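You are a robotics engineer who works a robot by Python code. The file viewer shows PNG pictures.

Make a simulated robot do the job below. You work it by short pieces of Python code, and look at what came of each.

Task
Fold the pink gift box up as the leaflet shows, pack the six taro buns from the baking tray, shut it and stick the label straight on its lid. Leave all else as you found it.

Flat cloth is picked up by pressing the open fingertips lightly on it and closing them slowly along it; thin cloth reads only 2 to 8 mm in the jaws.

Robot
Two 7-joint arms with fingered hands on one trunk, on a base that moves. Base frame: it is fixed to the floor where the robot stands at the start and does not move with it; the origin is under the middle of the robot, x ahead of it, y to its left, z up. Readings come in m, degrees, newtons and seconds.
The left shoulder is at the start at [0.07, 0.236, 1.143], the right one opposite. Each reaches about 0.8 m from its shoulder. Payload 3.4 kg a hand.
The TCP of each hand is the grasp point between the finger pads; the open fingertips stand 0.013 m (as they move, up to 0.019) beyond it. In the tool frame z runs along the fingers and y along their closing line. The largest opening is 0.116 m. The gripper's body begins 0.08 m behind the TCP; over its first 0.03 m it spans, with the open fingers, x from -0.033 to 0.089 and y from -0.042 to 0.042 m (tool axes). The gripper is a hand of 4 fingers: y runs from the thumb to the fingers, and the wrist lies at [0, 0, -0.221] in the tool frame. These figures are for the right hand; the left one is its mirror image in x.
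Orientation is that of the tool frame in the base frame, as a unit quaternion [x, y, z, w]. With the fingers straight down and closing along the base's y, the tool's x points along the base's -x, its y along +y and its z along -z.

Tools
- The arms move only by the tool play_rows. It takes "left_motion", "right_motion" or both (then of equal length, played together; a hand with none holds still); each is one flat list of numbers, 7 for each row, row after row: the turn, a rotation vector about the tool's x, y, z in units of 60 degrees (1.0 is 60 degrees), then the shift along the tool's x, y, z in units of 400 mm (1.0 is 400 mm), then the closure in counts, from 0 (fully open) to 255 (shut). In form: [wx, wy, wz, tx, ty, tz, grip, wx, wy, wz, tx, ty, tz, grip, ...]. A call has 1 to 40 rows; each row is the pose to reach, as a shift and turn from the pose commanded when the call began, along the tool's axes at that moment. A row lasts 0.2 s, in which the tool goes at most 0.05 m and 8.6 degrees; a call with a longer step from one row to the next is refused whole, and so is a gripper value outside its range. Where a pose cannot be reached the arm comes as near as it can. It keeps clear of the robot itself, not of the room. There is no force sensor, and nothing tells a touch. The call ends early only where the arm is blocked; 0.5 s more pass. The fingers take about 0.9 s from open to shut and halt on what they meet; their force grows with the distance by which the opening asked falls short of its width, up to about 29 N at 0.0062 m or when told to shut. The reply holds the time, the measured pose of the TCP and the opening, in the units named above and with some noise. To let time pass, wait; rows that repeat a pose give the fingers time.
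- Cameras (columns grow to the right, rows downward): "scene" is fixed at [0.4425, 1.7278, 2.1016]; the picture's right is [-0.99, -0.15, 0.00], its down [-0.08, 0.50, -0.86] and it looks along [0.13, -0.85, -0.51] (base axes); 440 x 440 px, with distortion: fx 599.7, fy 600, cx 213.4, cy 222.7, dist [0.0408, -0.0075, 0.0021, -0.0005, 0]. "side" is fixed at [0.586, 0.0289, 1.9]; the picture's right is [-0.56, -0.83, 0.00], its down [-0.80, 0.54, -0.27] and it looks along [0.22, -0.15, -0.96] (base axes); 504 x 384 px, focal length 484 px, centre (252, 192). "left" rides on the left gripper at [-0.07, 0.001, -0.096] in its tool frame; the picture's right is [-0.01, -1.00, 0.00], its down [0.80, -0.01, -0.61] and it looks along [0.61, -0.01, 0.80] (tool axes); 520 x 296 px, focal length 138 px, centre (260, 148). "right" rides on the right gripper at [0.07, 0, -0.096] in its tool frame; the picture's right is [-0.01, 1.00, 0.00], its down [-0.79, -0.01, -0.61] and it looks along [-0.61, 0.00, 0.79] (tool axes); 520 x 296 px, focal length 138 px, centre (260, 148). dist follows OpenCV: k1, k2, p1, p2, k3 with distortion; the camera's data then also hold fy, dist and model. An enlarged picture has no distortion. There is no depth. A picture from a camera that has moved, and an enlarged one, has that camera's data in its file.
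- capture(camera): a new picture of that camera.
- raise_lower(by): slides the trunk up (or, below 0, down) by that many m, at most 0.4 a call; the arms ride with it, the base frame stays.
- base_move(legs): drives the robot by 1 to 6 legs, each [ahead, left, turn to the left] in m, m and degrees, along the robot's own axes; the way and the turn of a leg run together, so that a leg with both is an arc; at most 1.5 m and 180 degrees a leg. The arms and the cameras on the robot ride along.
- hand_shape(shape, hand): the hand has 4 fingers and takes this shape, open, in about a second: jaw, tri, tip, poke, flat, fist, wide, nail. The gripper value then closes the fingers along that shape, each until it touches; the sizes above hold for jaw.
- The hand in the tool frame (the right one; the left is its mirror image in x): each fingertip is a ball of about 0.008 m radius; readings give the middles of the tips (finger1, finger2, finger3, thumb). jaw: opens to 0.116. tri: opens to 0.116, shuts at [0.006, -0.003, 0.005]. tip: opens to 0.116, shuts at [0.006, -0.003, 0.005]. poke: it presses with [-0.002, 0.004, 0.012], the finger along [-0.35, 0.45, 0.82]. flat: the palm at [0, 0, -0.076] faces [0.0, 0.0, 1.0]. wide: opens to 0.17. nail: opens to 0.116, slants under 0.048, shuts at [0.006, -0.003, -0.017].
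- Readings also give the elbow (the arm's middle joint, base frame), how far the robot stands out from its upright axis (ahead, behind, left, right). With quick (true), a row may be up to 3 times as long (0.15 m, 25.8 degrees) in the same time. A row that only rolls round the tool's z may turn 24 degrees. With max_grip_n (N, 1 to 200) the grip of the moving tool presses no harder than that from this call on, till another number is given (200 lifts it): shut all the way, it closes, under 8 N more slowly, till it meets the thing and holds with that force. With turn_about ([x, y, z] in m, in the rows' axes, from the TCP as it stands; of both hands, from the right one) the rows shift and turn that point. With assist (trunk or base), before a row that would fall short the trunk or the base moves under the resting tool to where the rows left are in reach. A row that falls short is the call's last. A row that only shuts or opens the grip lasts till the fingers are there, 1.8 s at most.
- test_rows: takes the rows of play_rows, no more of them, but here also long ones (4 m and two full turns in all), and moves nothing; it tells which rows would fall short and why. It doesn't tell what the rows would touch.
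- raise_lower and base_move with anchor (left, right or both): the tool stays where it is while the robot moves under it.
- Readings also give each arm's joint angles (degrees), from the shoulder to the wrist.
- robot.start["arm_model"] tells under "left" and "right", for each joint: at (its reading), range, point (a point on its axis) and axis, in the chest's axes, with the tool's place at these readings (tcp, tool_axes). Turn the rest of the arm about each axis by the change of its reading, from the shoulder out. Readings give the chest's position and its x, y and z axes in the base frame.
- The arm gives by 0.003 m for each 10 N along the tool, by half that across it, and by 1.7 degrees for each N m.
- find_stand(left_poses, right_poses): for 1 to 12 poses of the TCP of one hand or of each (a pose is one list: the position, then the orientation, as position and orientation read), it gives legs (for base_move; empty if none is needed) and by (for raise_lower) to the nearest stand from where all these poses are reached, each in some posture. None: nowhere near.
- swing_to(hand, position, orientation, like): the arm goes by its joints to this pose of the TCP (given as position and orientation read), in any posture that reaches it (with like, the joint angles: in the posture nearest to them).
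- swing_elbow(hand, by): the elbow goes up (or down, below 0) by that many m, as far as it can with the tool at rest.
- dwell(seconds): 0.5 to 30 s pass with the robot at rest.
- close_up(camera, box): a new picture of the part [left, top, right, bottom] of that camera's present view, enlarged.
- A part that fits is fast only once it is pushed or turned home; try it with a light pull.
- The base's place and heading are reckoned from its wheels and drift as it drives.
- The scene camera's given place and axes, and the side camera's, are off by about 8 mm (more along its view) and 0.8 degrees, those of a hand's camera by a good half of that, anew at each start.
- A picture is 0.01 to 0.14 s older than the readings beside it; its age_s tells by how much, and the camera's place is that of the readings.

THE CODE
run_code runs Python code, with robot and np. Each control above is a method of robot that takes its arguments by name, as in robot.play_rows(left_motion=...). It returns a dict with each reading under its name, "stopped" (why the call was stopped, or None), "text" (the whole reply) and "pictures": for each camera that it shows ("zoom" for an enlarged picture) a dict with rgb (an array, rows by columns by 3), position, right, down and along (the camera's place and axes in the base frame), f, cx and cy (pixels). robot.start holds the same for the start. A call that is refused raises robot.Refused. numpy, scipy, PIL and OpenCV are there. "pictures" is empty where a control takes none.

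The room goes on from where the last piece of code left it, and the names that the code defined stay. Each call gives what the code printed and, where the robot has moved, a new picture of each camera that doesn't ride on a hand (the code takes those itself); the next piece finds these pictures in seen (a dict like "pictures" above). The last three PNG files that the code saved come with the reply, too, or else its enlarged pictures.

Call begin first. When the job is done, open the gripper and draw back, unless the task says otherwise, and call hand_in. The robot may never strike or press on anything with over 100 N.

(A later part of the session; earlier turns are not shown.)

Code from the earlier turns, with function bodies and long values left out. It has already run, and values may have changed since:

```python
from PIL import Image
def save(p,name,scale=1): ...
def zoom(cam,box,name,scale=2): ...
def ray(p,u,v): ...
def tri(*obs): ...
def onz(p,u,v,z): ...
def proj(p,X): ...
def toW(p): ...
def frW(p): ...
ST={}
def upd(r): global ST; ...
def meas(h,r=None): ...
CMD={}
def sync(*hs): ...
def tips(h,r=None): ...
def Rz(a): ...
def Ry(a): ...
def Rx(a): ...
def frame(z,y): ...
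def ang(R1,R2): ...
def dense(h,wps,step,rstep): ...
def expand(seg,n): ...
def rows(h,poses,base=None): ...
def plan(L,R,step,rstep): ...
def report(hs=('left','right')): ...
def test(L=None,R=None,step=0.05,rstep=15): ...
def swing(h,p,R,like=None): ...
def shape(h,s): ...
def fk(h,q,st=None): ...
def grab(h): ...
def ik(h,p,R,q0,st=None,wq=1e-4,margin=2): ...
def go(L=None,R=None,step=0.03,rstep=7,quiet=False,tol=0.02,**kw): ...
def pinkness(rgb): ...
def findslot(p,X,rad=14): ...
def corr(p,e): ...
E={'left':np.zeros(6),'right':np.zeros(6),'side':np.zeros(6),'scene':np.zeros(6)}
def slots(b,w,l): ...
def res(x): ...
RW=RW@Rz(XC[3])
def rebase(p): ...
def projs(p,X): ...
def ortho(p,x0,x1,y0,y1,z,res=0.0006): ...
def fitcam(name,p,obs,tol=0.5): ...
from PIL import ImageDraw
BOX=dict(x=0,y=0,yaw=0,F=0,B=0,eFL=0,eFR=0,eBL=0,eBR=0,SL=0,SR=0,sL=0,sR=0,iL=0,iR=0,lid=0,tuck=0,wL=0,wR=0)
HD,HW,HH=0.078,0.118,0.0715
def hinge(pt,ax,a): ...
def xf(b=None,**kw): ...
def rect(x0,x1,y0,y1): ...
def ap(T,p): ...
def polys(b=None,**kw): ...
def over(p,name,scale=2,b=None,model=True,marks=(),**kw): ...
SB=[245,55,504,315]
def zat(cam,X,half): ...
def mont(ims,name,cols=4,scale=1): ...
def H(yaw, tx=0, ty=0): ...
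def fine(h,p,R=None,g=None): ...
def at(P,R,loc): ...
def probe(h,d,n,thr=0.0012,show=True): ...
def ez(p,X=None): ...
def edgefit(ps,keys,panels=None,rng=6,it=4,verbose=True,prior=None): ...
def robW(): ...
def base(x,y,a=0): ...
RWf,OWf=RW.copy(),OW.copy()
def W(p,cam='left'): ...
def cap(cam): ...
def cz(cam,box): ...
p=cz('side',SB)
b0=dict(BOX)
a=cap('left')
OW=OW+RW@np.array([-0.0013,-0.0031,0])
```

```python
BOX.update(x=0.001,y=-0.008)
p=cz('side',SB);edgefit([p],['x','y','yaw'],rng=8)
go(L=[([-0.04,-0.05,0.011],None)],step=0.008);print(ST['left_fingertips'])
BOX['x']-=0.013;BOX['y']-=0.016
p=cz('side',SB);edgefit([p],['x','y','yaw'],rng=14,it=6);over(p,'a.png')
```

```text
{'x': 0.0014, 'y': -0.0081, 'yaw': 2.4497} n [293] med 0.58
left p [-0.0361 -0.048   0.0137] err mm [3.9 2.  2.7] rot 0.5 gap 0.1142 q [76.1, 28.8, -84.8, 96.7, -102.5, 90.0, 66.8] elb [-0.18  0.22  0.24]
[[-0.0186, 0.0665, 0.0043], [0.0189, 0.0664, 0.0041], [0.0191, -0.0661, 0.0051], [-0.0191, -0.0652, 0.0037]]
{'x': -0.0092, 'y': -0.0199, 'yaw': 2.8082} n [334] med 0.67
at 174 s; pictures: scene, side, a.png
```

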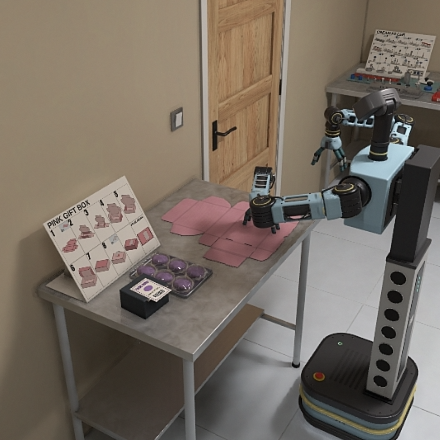

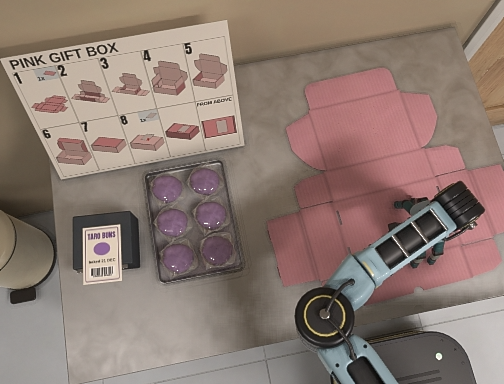

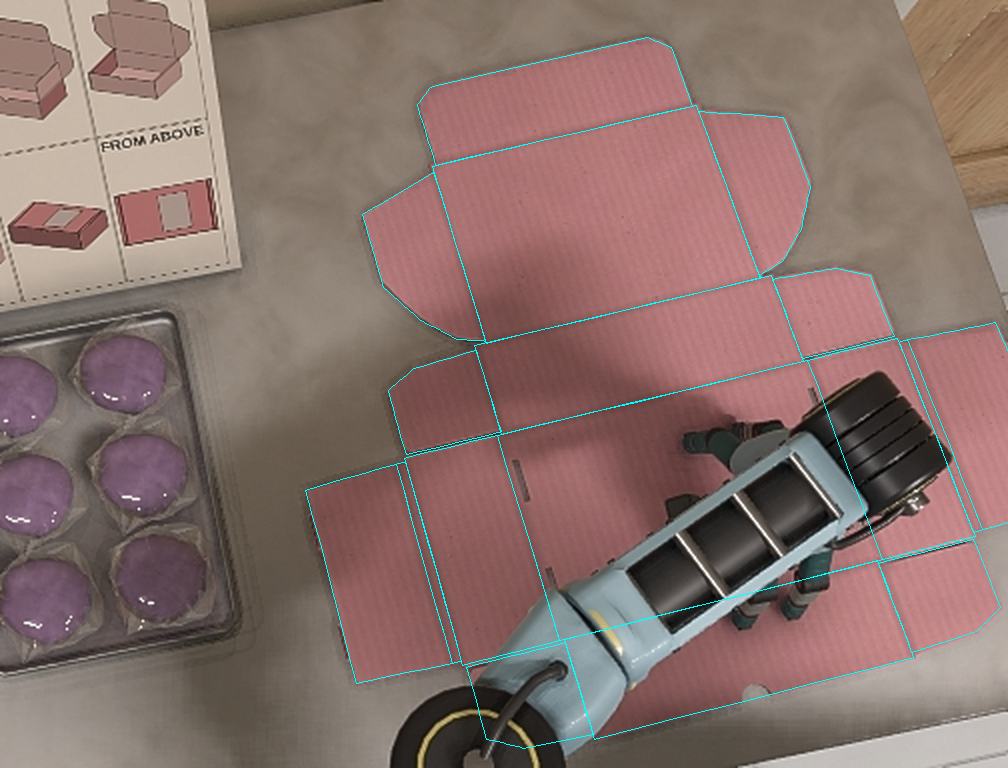

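```python
def stroke(a,b,yaw=90,dy=0):
    c0=CMD['left'][0];go(L=[([c0[0],c0[1],0.03],None),([a[0],a[1],0.03],H(yaw))],quiet=True)
    fine('left',[a[0],a[1],0.02],H(yaw))
    go(L=[([a[0],a[1],0.0115],None)],step=0.003,quiet=True)
    go(L=[([b[0],b[1],0.0115],H(yaw+dy))],step=0.012)
def refit(dx,dy,pan=None):
    p=cz('side',[245,55,504,384]);best=None;b0=dict(BOX);k=pinkness(p['rgb'])>0.22
    for t in np.arange(0,1.11,0.05):
        m=Image.new('L',(k.shape[1],k.shape[0]));d=ImageDraw.Draw(m)
        for v in polys(x=b0['x']+t*dx,y=b0['y']+t*dy).values(): d.polygon([tuple(u) for u in projs(p,v)],fill=1)
        s=(np.array(m).astype(bool)&k).sum()
        if best is None or s>best[0]: best=(s,t)
    BOX['x']+=best[1]*dx;BOX['y']+=best[1]*dy;edgefit([p],['x','y','yaw'],rng=8,it=6,panels=pan);over(p,'a.png')
stroke((0.03,0.07),(-0.10,-0.10),dy=-4);refit(-0.13,-0.17)
```

```text
left p [-0.0982 -0.1012  0.0153] err mm [ 1.8 -1.2  3.8] rot 0.5 gap 0.1155 q [74.9, 23.7, -86.4, 105.6, -104.3, 91.1, 77.1] elb [-0.18  0.2   0.24]
{'x': -0.073, 'y': -0.1078, 'yaw': 9.1984} n [234] med 0.32
at 182 s; pictures: scene, side, a.png
```

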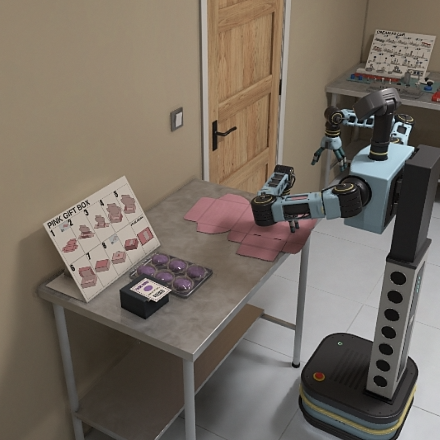

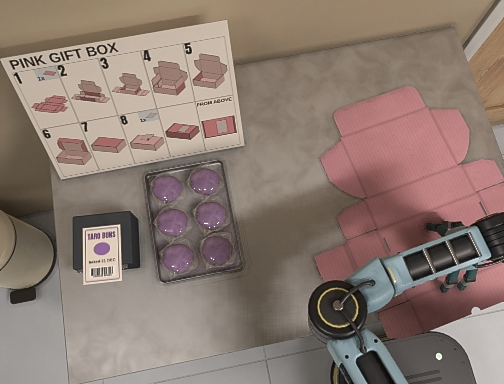

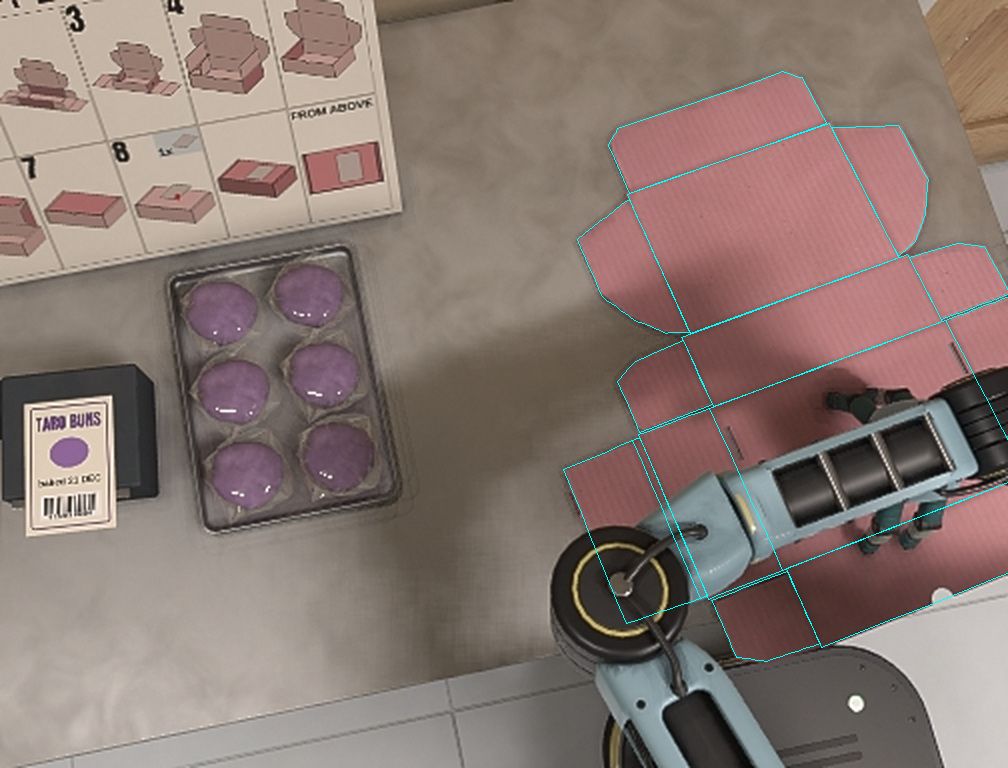

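```python
stroke((0.05,-0.03),(0.02,-0.13),dy=-15);BOX['yaw']-=6;refit(-0.03,-0.10)
```

```text
left p [ 0.0233 -0.1294  0.0148] err mm [3.3 0.6 3.3] rot 0.4 gap 0.1157 q [78.5, 7.3, -85.3, 67.3, -102.1, 88.4, 44.6] elb [-0.16  0.12  0.25]
{'x': -0.0991, 'y': -0.1612, 'yaw': 2.945} n [184] med 0.26
at 189 s; pictures: scene, side, a.png
```

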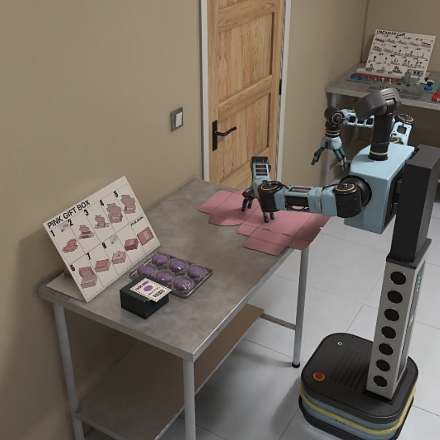

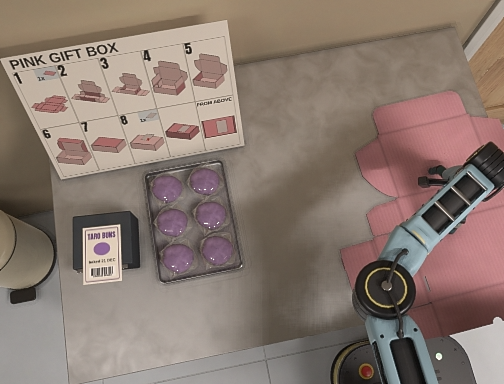

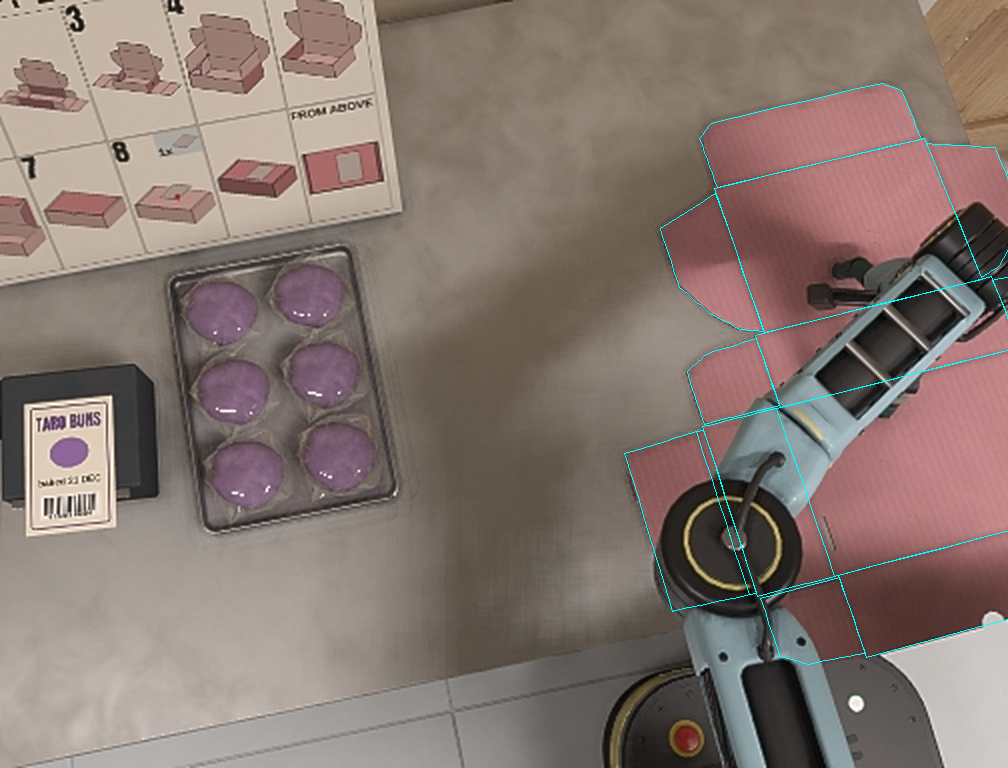

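```python
stroke((0.06,-0.11),(0.05,-0.135),dy=-7);BOX['yaw']-=2;refit(-0.01,-0.025)
go(L=[(CMD['left'][0]+[0,0,0.06],None)],quiet=True)
def B2W(p): return ap(xf()['bot'],p)
def BR(R): return Rz(BOX['yaw'])@R
def backpose(th,sg):
    t=np.radians(th);r=0.158;P=B2W([HD+r*np.cos(t),-0.158,0.0015+r*np.sin(t)]);n=np.array([-np.sin(t),0,np.cos(t)])
    a=np.radians(np.interp(th,[0,60],[42,0]));return P,BR(frame([np.sin(a),np.cos(a),0],sg*n))
def ikpath(h,poses,q0=None,show=True):
    q=np.array(q0 if q0 is not None else ST[h+'_joint angles']);qs=[]
    for p,R in poses:
        q,e,er=ik(h,p,R,q);qs.append(q)
        if show: print(q.round(0),round(e,3),round(er,1),'elb',fk(h,q)[2][3].round(2))
    return qs
for sg in (1,-1):
    for q7 in (-90,90):
        print(sg,q7);ikpath('right',[backpose(t,sg) for t in (0,30,60,90,125)],[60,50,-80,50,-160,50,q7])
```

```text
left p [ 0.0505 -0.1325  0.0146] err mm [0.5 2.5 3.1] rot 0.3 gap 0.1156 q [79.3, 1.3, -84.8, 54.3, -101.8, 87.7, 45.7] elb [-0.16  0.09  0.26]
{'x': -0.1107, 'y': -0.1689, 'yaw': -0.6415} n [206] med 0.34
1 -90
[  42.   48.  -70.   65. -162.  -41. -138.] 0.0 0.0 elb [-0.28 -0.55  0.16]
[  69.   51.  -99.   60. -162.  -62. -152.] 0.0 0.0 elb [-0.25 -0.55  0.23]
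[  85.   47. -117.   55. -162.  -87. -170.] 0.003 7.5 elb [-0.22 -0.54  0.27]
[ 109.   62. -139.   85. -162.  -76. -170.] 0.017 40.3 elb [-0.28 -0.59  0.33]
[ 111.   71. -145.   97. -162.  -78. -170.] 0.043 83.5 elb [-0.32 -0.61  0.32]
1 90
[ 19.  29. -18.  65. -46.  46.  75.] 0.0 0.0 elb [-0.32 -0.49  0.08]
[ 32.  34. -20.  60. -50.  70.  58.] 0.0 0.0 elb [-0.28 -0.51  0.12]
[ 39.  35. -19.  59. -51.  93.  33.] 0.0 0.0 elb [-0.26 -0.51  0.14]
[ 17.  39.  -2.  88. -51.  89.  14.] 0.0 0.0 elb [-0.34 -0.53  0.11]
[ -6.  31.  16. 106. -56.  94. -19.] 0.0 0.0 elb [-0.42 -0.51  0.07]
-1 -90
[  18.   26.  -12.   65.  -53.   48. -103.] 0.0 0.0 elb [-0.32 -0.48  0.08]
[  31.   31.  -15.   60.  -55.   72. -120.] 0.0 0.0 elb [-0.28 -0.5   0.11]
[  38.   33.  -14.   59.  -55.   95. -145.] 0.0 0.0 elb [-0.26 -0.5   0.14]
[  17.   35.    2.   88.  -55.   92. -164.] 0.0 0.0 elb [-0.33 -0.52  0.1 ]
[   3.    8.   30.  112.  -76.  113. -170.] 0.01 16.3 elb [-0.39 -0.41  0.04]
-1 90
[  42.   48.  -70.   65. -162.  -40.   42.] 0.0 0.0 elb [-0.28 -0.55  0.16]
[  69.   51.  -99.   60. -162.  -62.   28.] 0.0 0.0 elb [-0.25 -0.55  0.23]
[  85.   50. -118.   59. -162.  -84.    2.] 0.0 0.0 elb [-0.23 -0.55  0.27]
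[ 104.   66. -135.   88. -162.  -74.  -33.] 0.0 0.0 elb [-0.29 -0.6   0.31]
[ 105.   76. -145.  102. -162.  -75.  -81.] 0.004 7.1 elb [-0.34 -0.62  0.3 ]
at 195 s; pictures: scene, side, a.png
```

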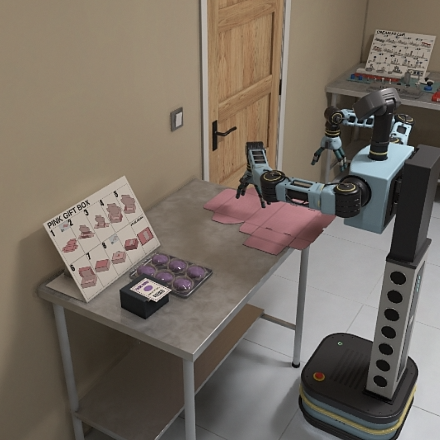

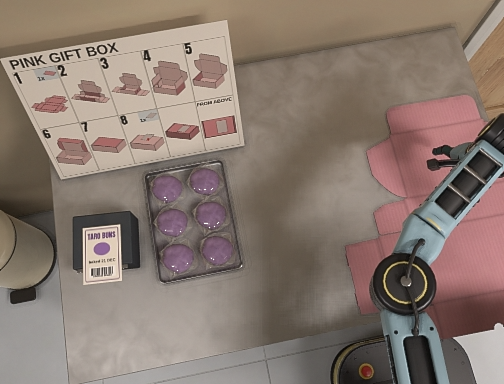

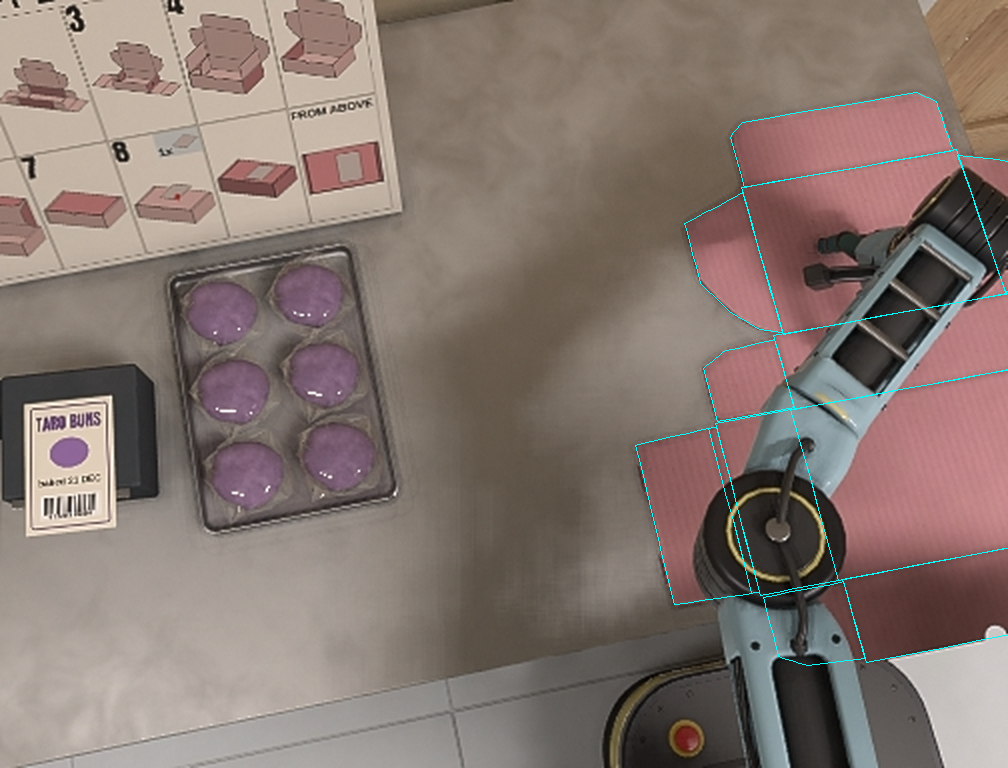

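```python
TIP=np.array([0,0,0.004])
Rh=H(90,30)
go(L=[(at(B2W([0.0,0.03,0.06]),Rh,TIP),Rh,255)],quiet=True)
fine('left',at(B2W([0.0,0.03,0.025]),Rh,TIP),Rh)
go(L=[(at(B2W([0.0,0.03,0.009]),Rh,TIP),None)],step=0.004);print(tips('left'))
def backpose(th):
    t=np.radians(th);r=0.163;n=np.array([-np.sin(t),0,np.cos(t)]);P=B2W(np.array([HD+r*np.cos(t),-0.156,0.0015+r*np.sin(t)]))
    a=np.radians(np.interp(th,[0,60,90,130],[28,5,5,15]));pt=np.radians(np.interp(th,[0,60],[15,8]));t2=np.radians(np.interp(th,[0,60,130],[0,55,108]))
    return P,BR(frame([np.sin(a)*np.cos(pt),np.cos(a)*np.cos(pt),-np.sin(pt)],[np.sin(t2),0,-np.cos(t2)]))
qs=ikpath('right',[backpose(t) for t in (0,30,60,90,110,130)],[40,45,-40,60,-30,55,-103])
```

```text
left p [-0.1131 -0.141   0.0166] err mm [-0.7 -2.1  4.1] rot 0.4 gap 0.0 q [78.2, 15.1, -99.7, 120.2, -135.0, 94.0, 106.7] elb [-0.17  0.16  0.24]
[[-0.1155 -0.1222  0.0115]
 [-0.1137 -0.1607  0.0121]
 [-0.1067 -0.1601  0.0154]
 [-0.1084 -0.1229  0.0152]]
[ 42.  41. -50.  55. -39.  53. -98.] 0.0 0.0 elb [-0.26 -0.52  0.15]
[  47.   44.  -46.   58.  -41.   68. -120.] 0.0 0.0 elb [-0.26 -0.53  0.17]
[  44.   50.  -38.   70.  -39.   78. -143.] 0.0 0.0 elb [-0.28 -0.56  0.18]
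[  22.   65.  -25.   96.  -32.   69. -164.] 0.0 0.0 elb [-0.35 -0.6   0.2 ]
[ -12.   55.   11.  113.  -46.   68. -170.] 0.0 0.0 elb [-0.43 -0.59  0.15]
[  -3.   -2.   38.  124.  -86.  113. -170.] 0.0 0.5 elb [-0.42 -0.37  0.03]
at 201 s; pictures: scene, side
```

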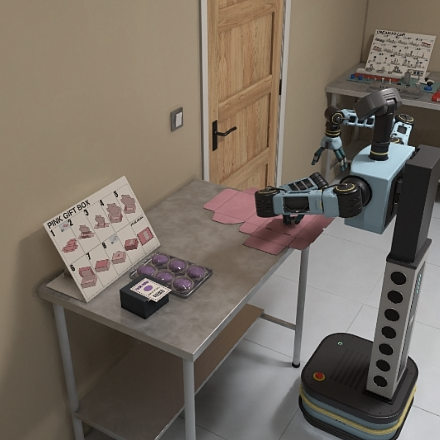

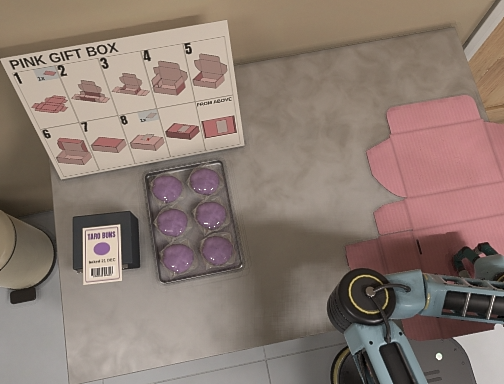

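```python
P0,R0=backpose(0)
swing('right',P0-R0[:,2]*0.08+[0,0,0.16],R0,like=[50,50,-50,80,141,-53,82])
test(R=[(P0-R0[:,2]*0.06,R0),(P0,R0)]+[backpose(t) for t in range(10,131,10)])
```

```text
right p [ 0.092  -0.3958  0.1811] err mm [ 0.5 -0.3 -1.1] rot 0.2 gap 0.1153 q [43.2, 64.2, -37.1, 82.3, 137.8, -56.4, 108.0] elb [-0.32 -0.6   0.22]
every row is in reach
right fingertips at the last pose, as now bent (base frame): [[0.413, -0.618, 1.026], [0.42, -0.631, 0.99], [0.32, -0.557, 0.945], [0.313, -0.546, 0.98]]
at 206 s; pictures: scene, side
```

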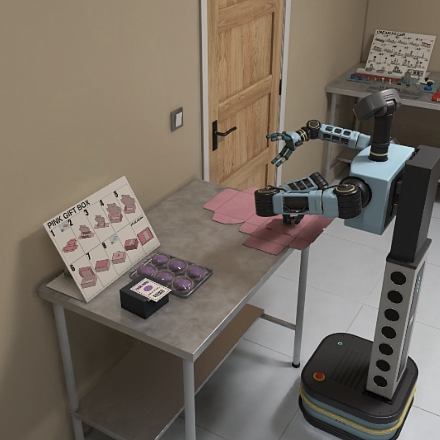

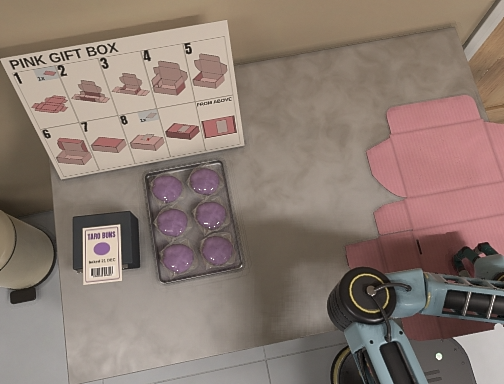

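```python
back=np.array([R0[0,2],R0[1,2],0]);back/=np.linalg.norm(back)
go(R=[(P0-back*0.055+[0,0,0.06],R0,165),(P0-back*0.055,R0)])
print(tips('right'))
over(cap('right'),'a.png');CB=[170,140,350,320];over(cz('scene',CB),'b.png',marks=tips('right'))
```

```text
right p [ 0.1026 -0.3747 -0.0001] err mm [ 0.4  1.2 -1.6] rot 0.2 gap 0.0375 q [33.8, 45.6, -38.4, 59.6, 137.3, -58.0, 82.9] elb [-0.29 -0.54  0.15]
[[ 0.118  -0.3855 -0.0247]
 [ 0.085  -0.3677 -0.0246]
 [ 0.0901 -0.3564  0.0225]
 [ 0.1239 -0.3746  0.0235]]
at 208 s; pictures: scene, side, a.png, b.png
```

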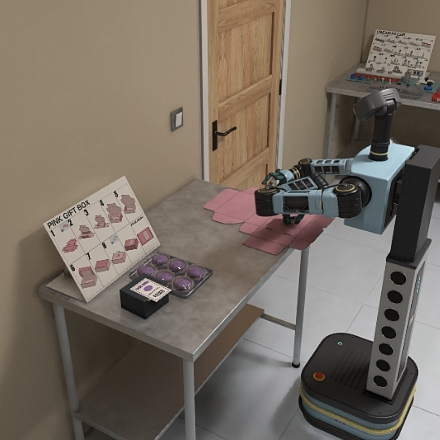

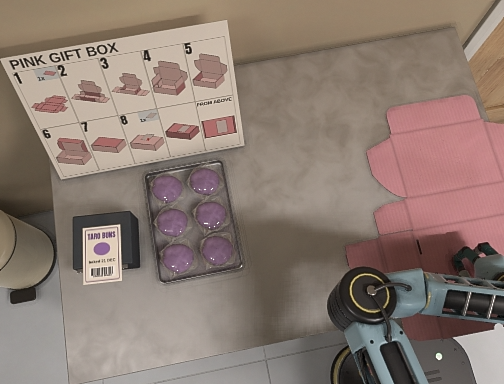

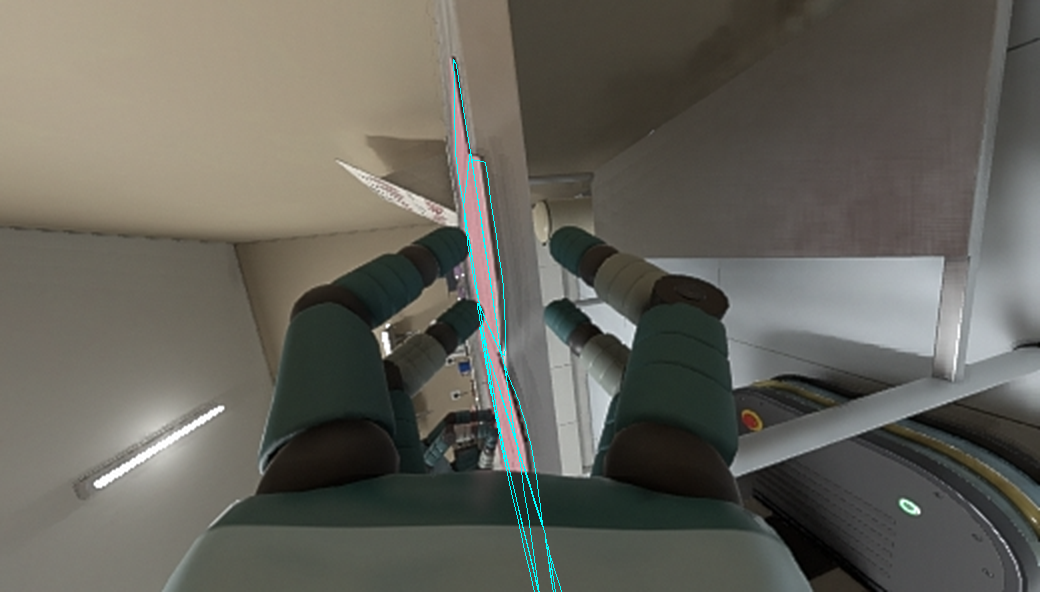

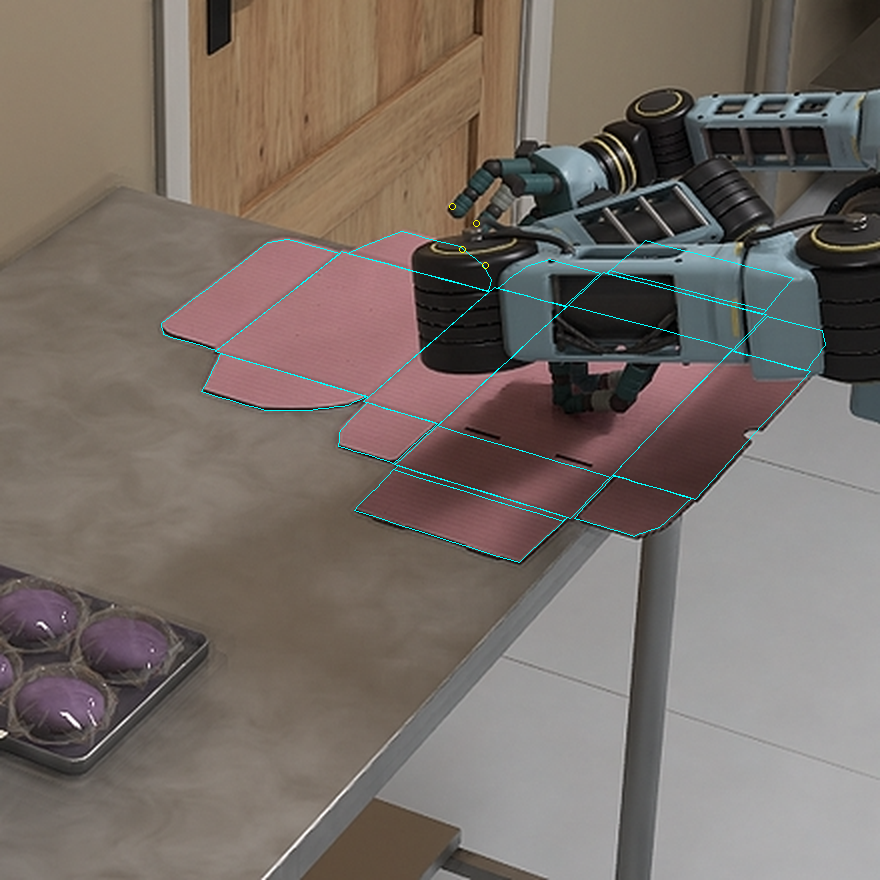

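```python
def backpose(th):
    t=np.radians(th);r=0.163;P=B2W(np.array([HD+r*np.cos(t),np.interp(th,[0,12,25],[-0.150,-0.150,-0.135]),0.0015+r*np.sin(t)]))
    a=np.radians(np.interp(th,[0,60,90,130],[28,5,5,15]));pt=np.radians(np.interp(th,[0,60],[15,8]));t2=np.radians(np.interp(th,[0,60,130],[0,55,108]))
    return P,BR(frame([np.sin(a)*np.cos(pt),np.cos(a)*np.cos(pt),-np.sin(pt)],[np.sin(t2),0,-np.cos(t2)]))
go(R=[backpose(0)],step=0.012)
go(R=[backpose(t) for t in range(4,57,4)],step=0.015)
report(['left'])
over(cap('right'),'a.png',B=50);over(cz('scene',CB),'b.png',B=50);over(cap('left'),'c.png',B=50)
```

```text
right p [ 0.1292 -0.3228  0.0015] err mm [ 0.5 -1.2 -0. ] rot 0.3 gap 0.041 q [38.2, 39.1, -41.1, 58.0, 132.8, -53.4, 86.2] elb [-0.27 -0.52  0.14]
right p [ 0.0572 -0.3057  0.1373] err mm [0.2 0.1 0.6] rot 0.3 gap 0.0405 q [39.9, 45.4, -31.8, 72.8, 133.6, -75.0, 45.3] elb [-0.28 -0.54  0.16]
left p [-0.113  -0.1412  0.0165] err mm [-0.7 -2.3  4. ] rot 0.4 gap 0.0 q [79.4, 14.9, -100.1, 120.5, -134.0, 93.7, 107.4] elb [-0.16  0.16  0.25]
at 213 s; pictures: scene, side, a.png, b.png, c.png
```

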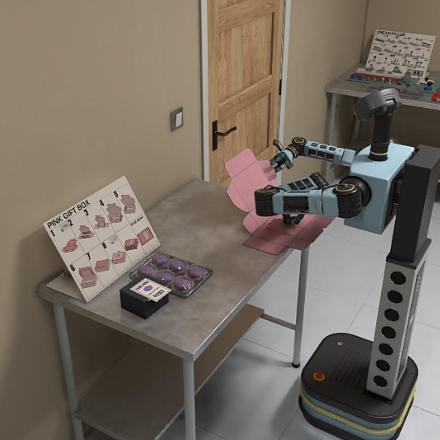

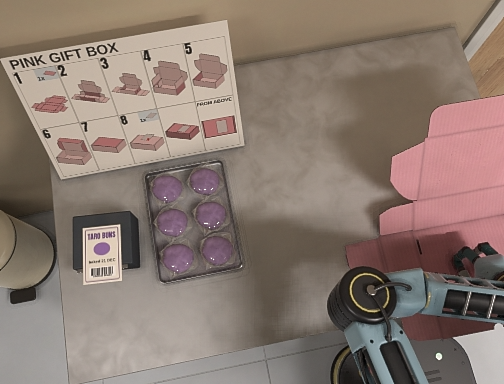

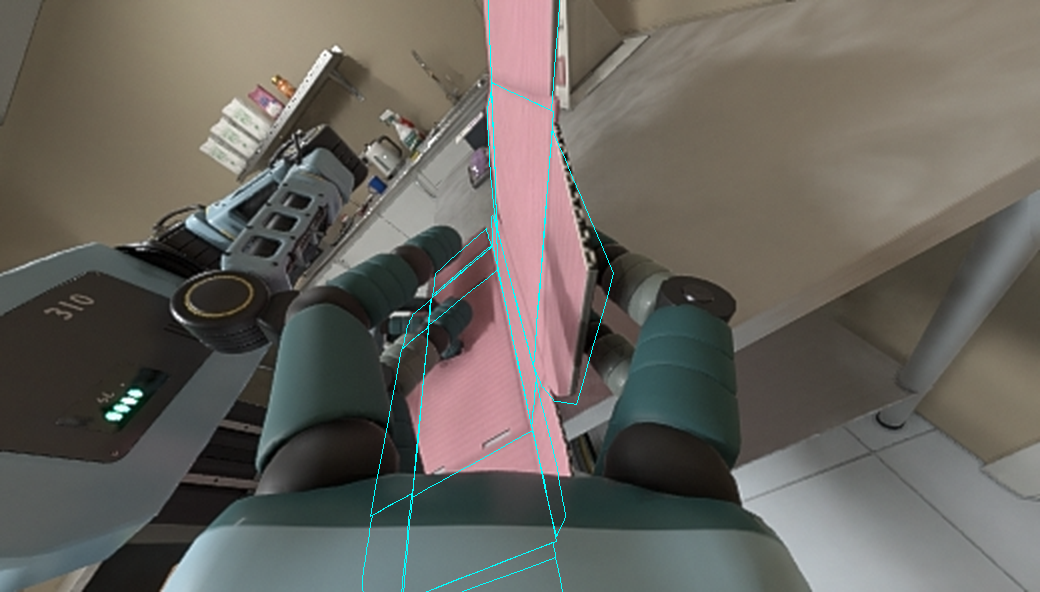

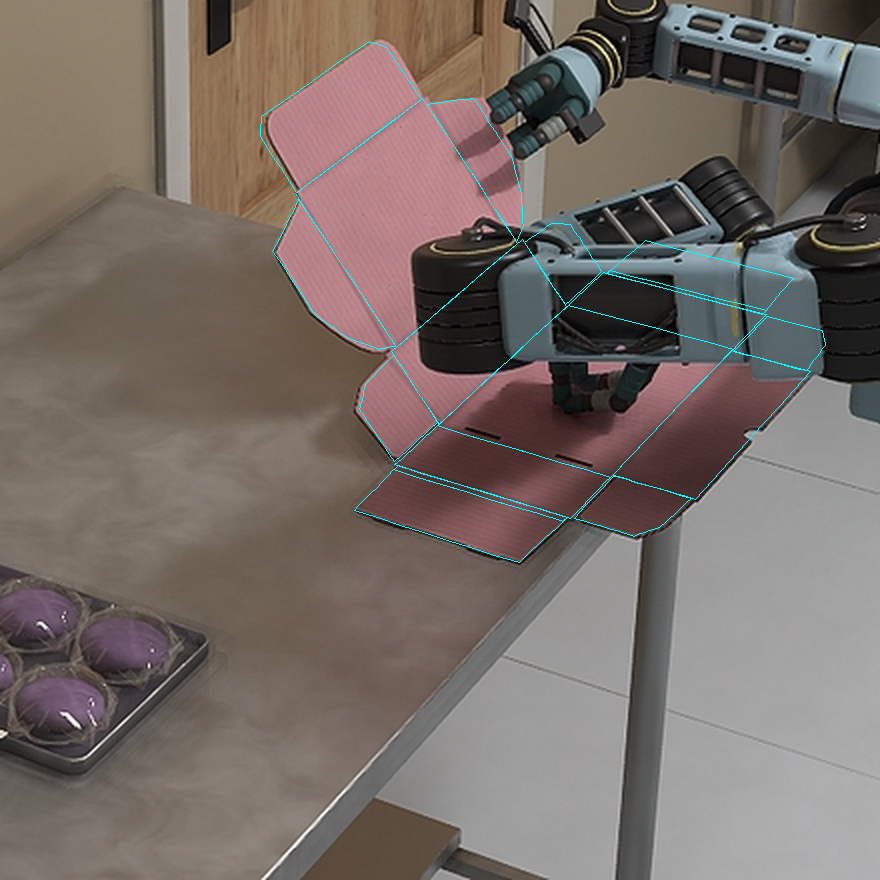

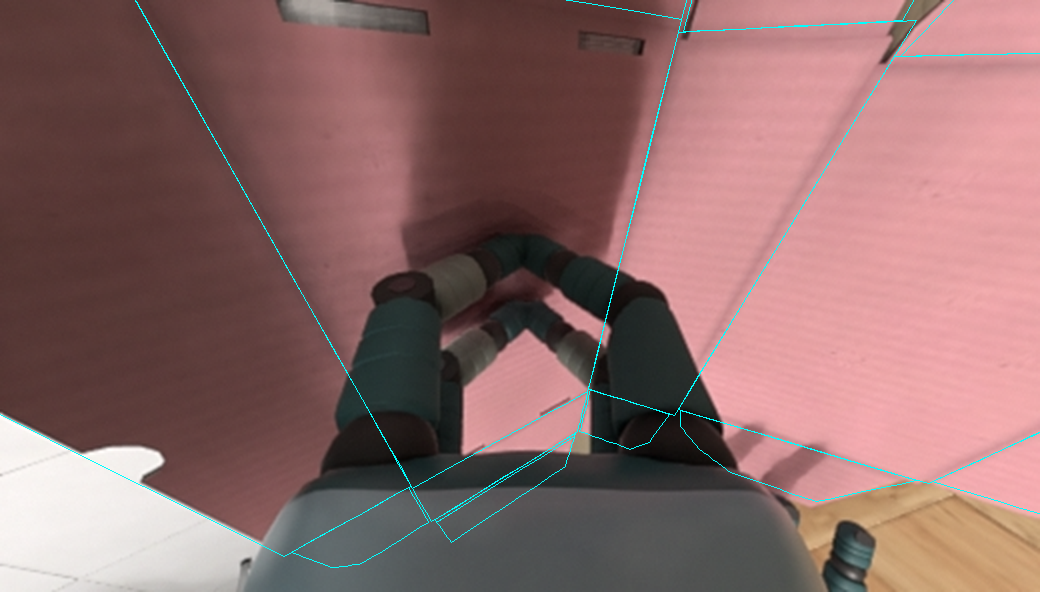

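```python
go(R=[backpose(t) for t in range(60,109,4)],step=0.015)
BOX['B']=100
LIDP=['B','lid','tuck','wL','eBL']
p=cz('scene',CB);edgefit([p],['B','lid'],panels=LIDP,rng=10);over(p,'a.png')
go(R=[backpose(t) for t in range(104,87,-4)],step=0.015)
BOX['B']=84
p=cz('scene',CB);edgefit([p],['B','lid'],panels=LIDP,rng=14,it=6);over(p,'b.png');over(cap('right'),'c.png')
```

```text
right p [-0.0839 -0.3041  0.1583] err mm [0.7 0.2 1.8] rot 0.2 gap 0.0406 q [-8.9, 62.6, 2.8, 114.9, 140.1, -59.9, 7.9] elb [-0.41 -0.61  0.17]
{'B': 100.7198, 'lid': -8.2213} n [74] med 1.1
right p [-0.0299 -0.305   0.1642] err mm [-1.4 -0.2 -0.2] rot 0.2 gap 0.0405 q [19.5, 57.5, -17.8, 98.3, 138.3, -69.2, 25.3] elb [-0.35 -0.58  0.17]
{'B': 67.0842, 'lid': 23.3433} n [49] med 1.24
at 218 s; pictures: scene, side, a.png, b.png, c.png
```

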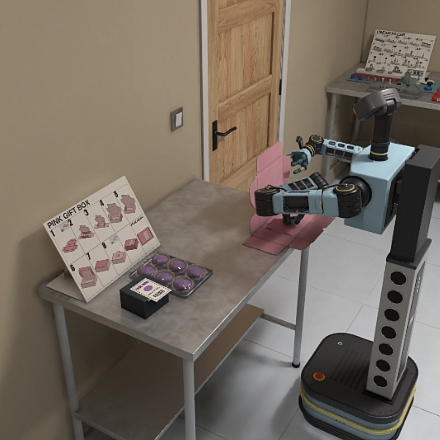

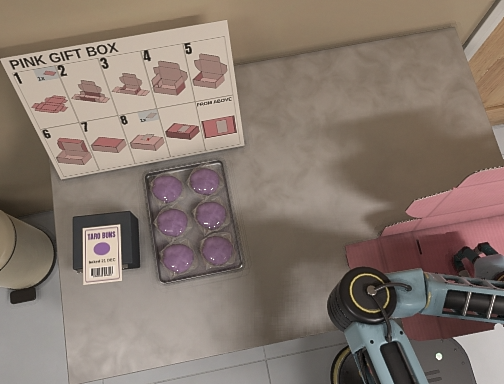

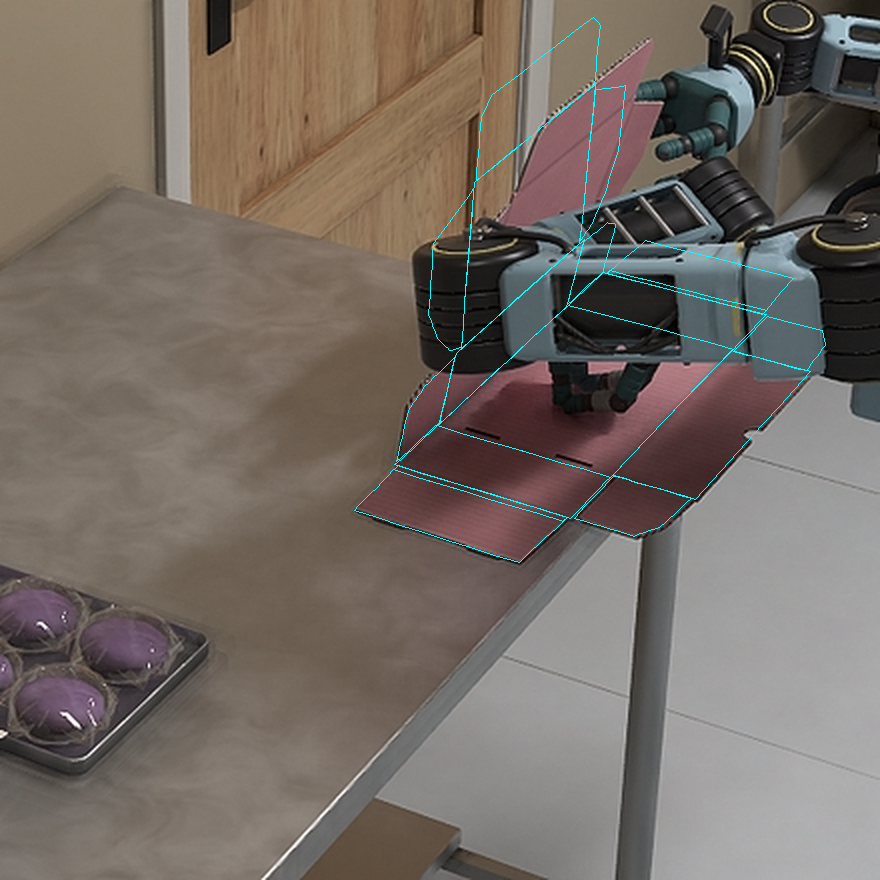

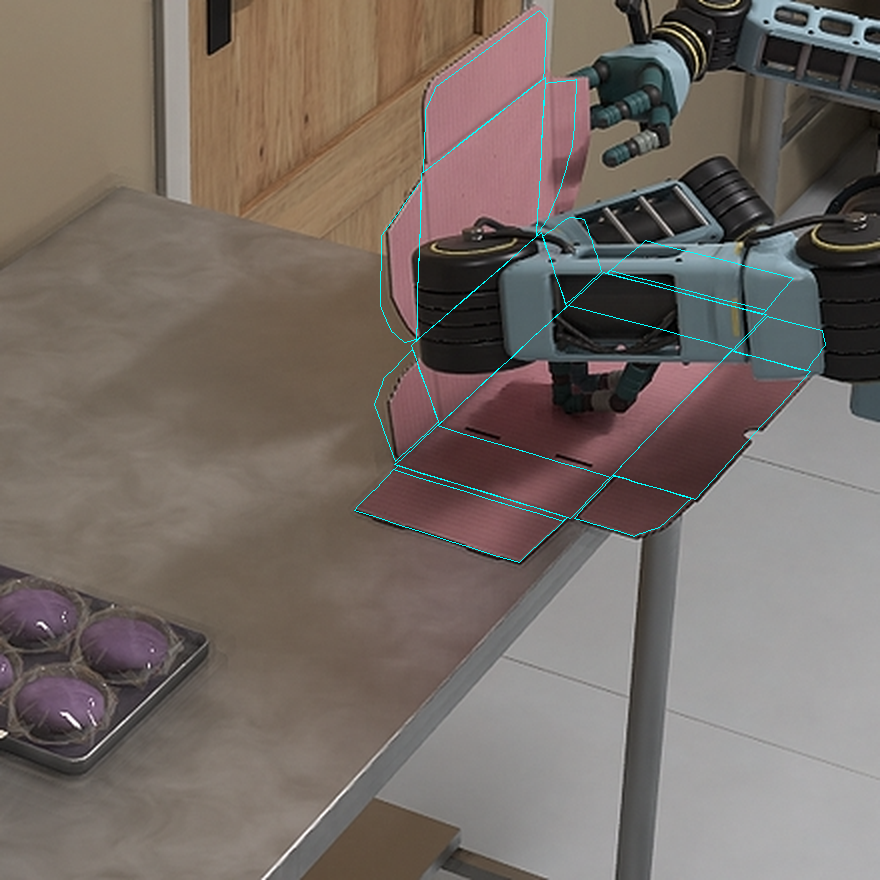

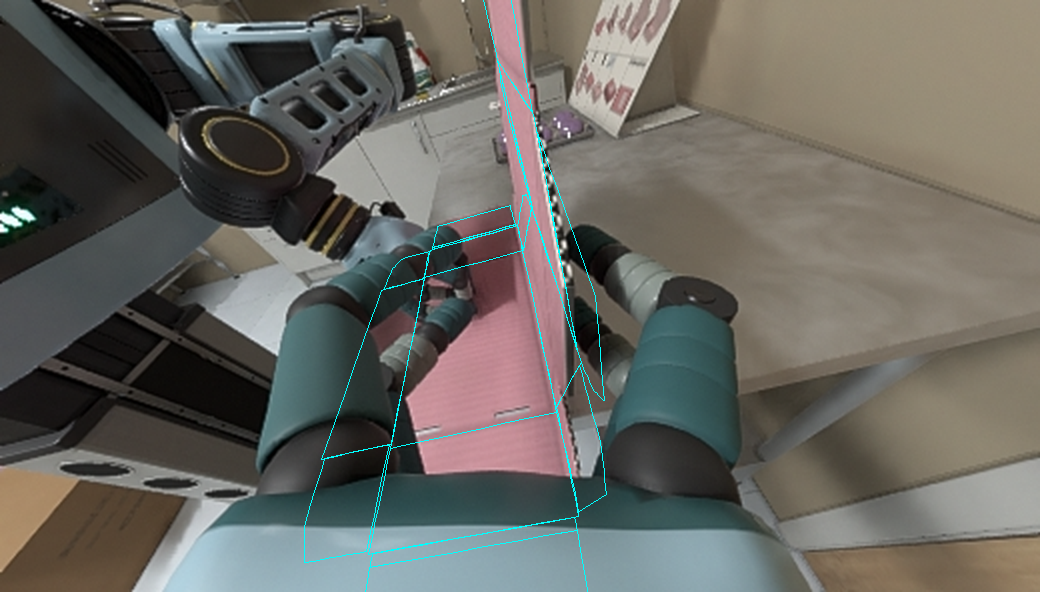

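```python
def pinkness(rgb):
    x=rgb.astype(float);return (x[...,0]-x[...,1]-np.maximum(0,x[...,1]-x[...,2]-6))/(x.sum(-1)/3+10)+0.03
ims=[]
for a in (80,72,64):
    go(R=[backpose(a+4),backpose(a)],step=0.015,quiet=True);ims.append(cap('right')['rgb'])
    BOX.update(B=a-5,lid=0);p=cz('scene',CB);edgefit([p],['B','lid'],panels=LIDP,rng=8,it=6)
over(p,'a.png');mont(ims,'b.png',2)
```

```text
{'B': 72.9172, 'lid': 2.4524} n [148] med 0.59
{'B': 64.7043, 'lid': 2.1573} n [126] med 0.49
{'B': 56.5937, 'lid': 2.5131} n [128] med 0.59
at 220 s; pictures: scene, side, a.png, b.png
```

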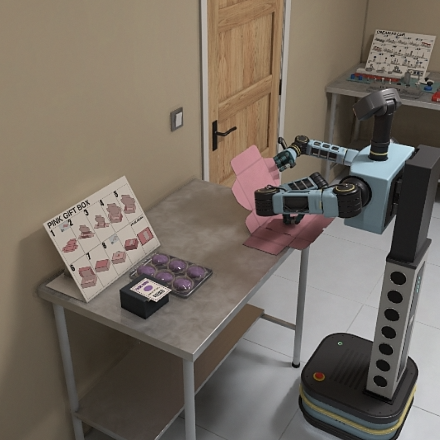

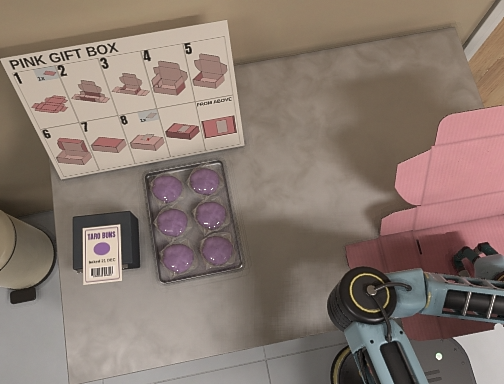

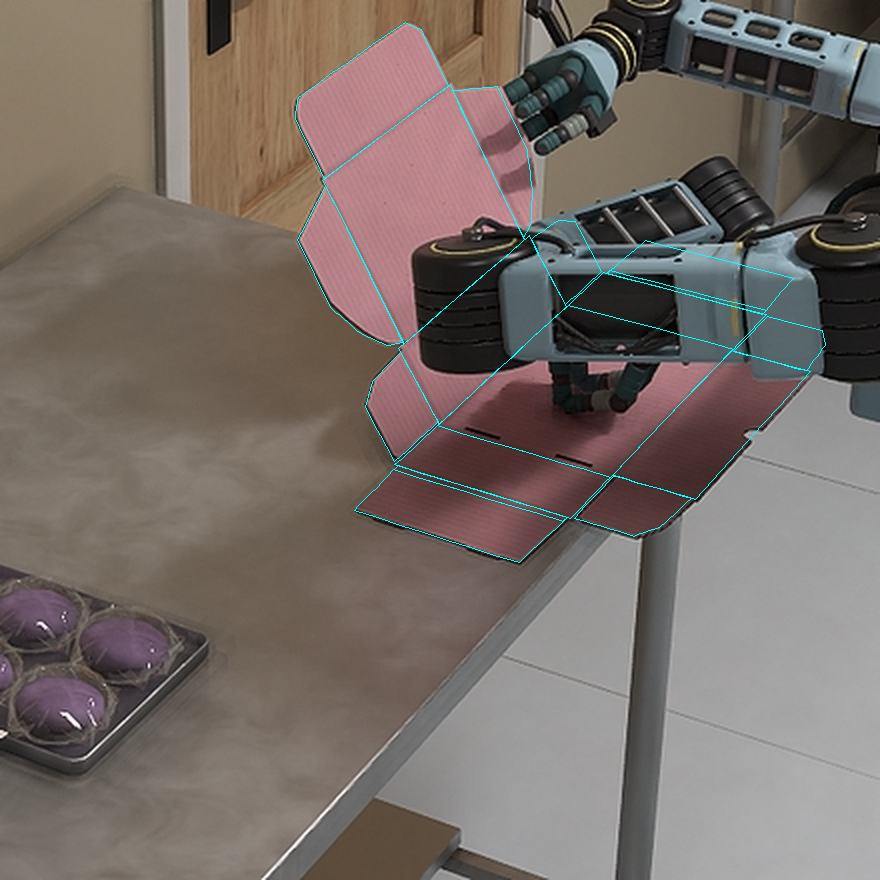

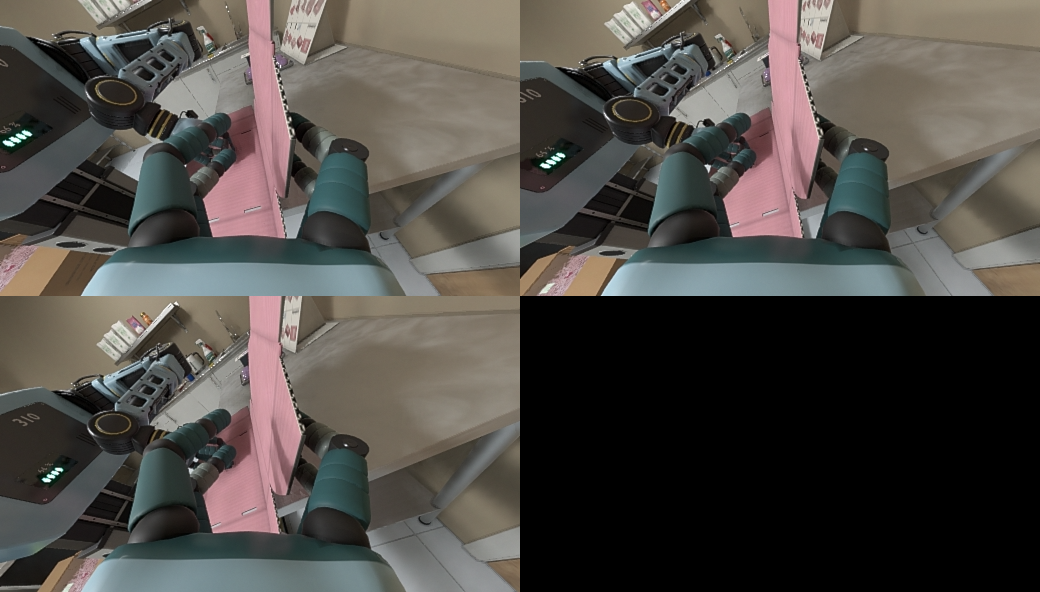

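```python
for a in (56,48,40,32,24):
    go(R=[backpose(a+4),backpose(a)],step=0.015,quiet=True)
    best=None
    BOX.update(B=a-7,lid=2);p=cz('scene',CB);edgefit([p],['B','lid'],panels=LIDP,rng=10,it=6)
    if BOX['B']+BOX['lid']*.6>a-3: break
over(p,'a.png');over(cap('right'),'b.png')
```

```text
{'B': 55.1359, 'lid': 2.1601} n [132] med 0.55
at 221 s; pictures: scene, side, a.png, b.png
```

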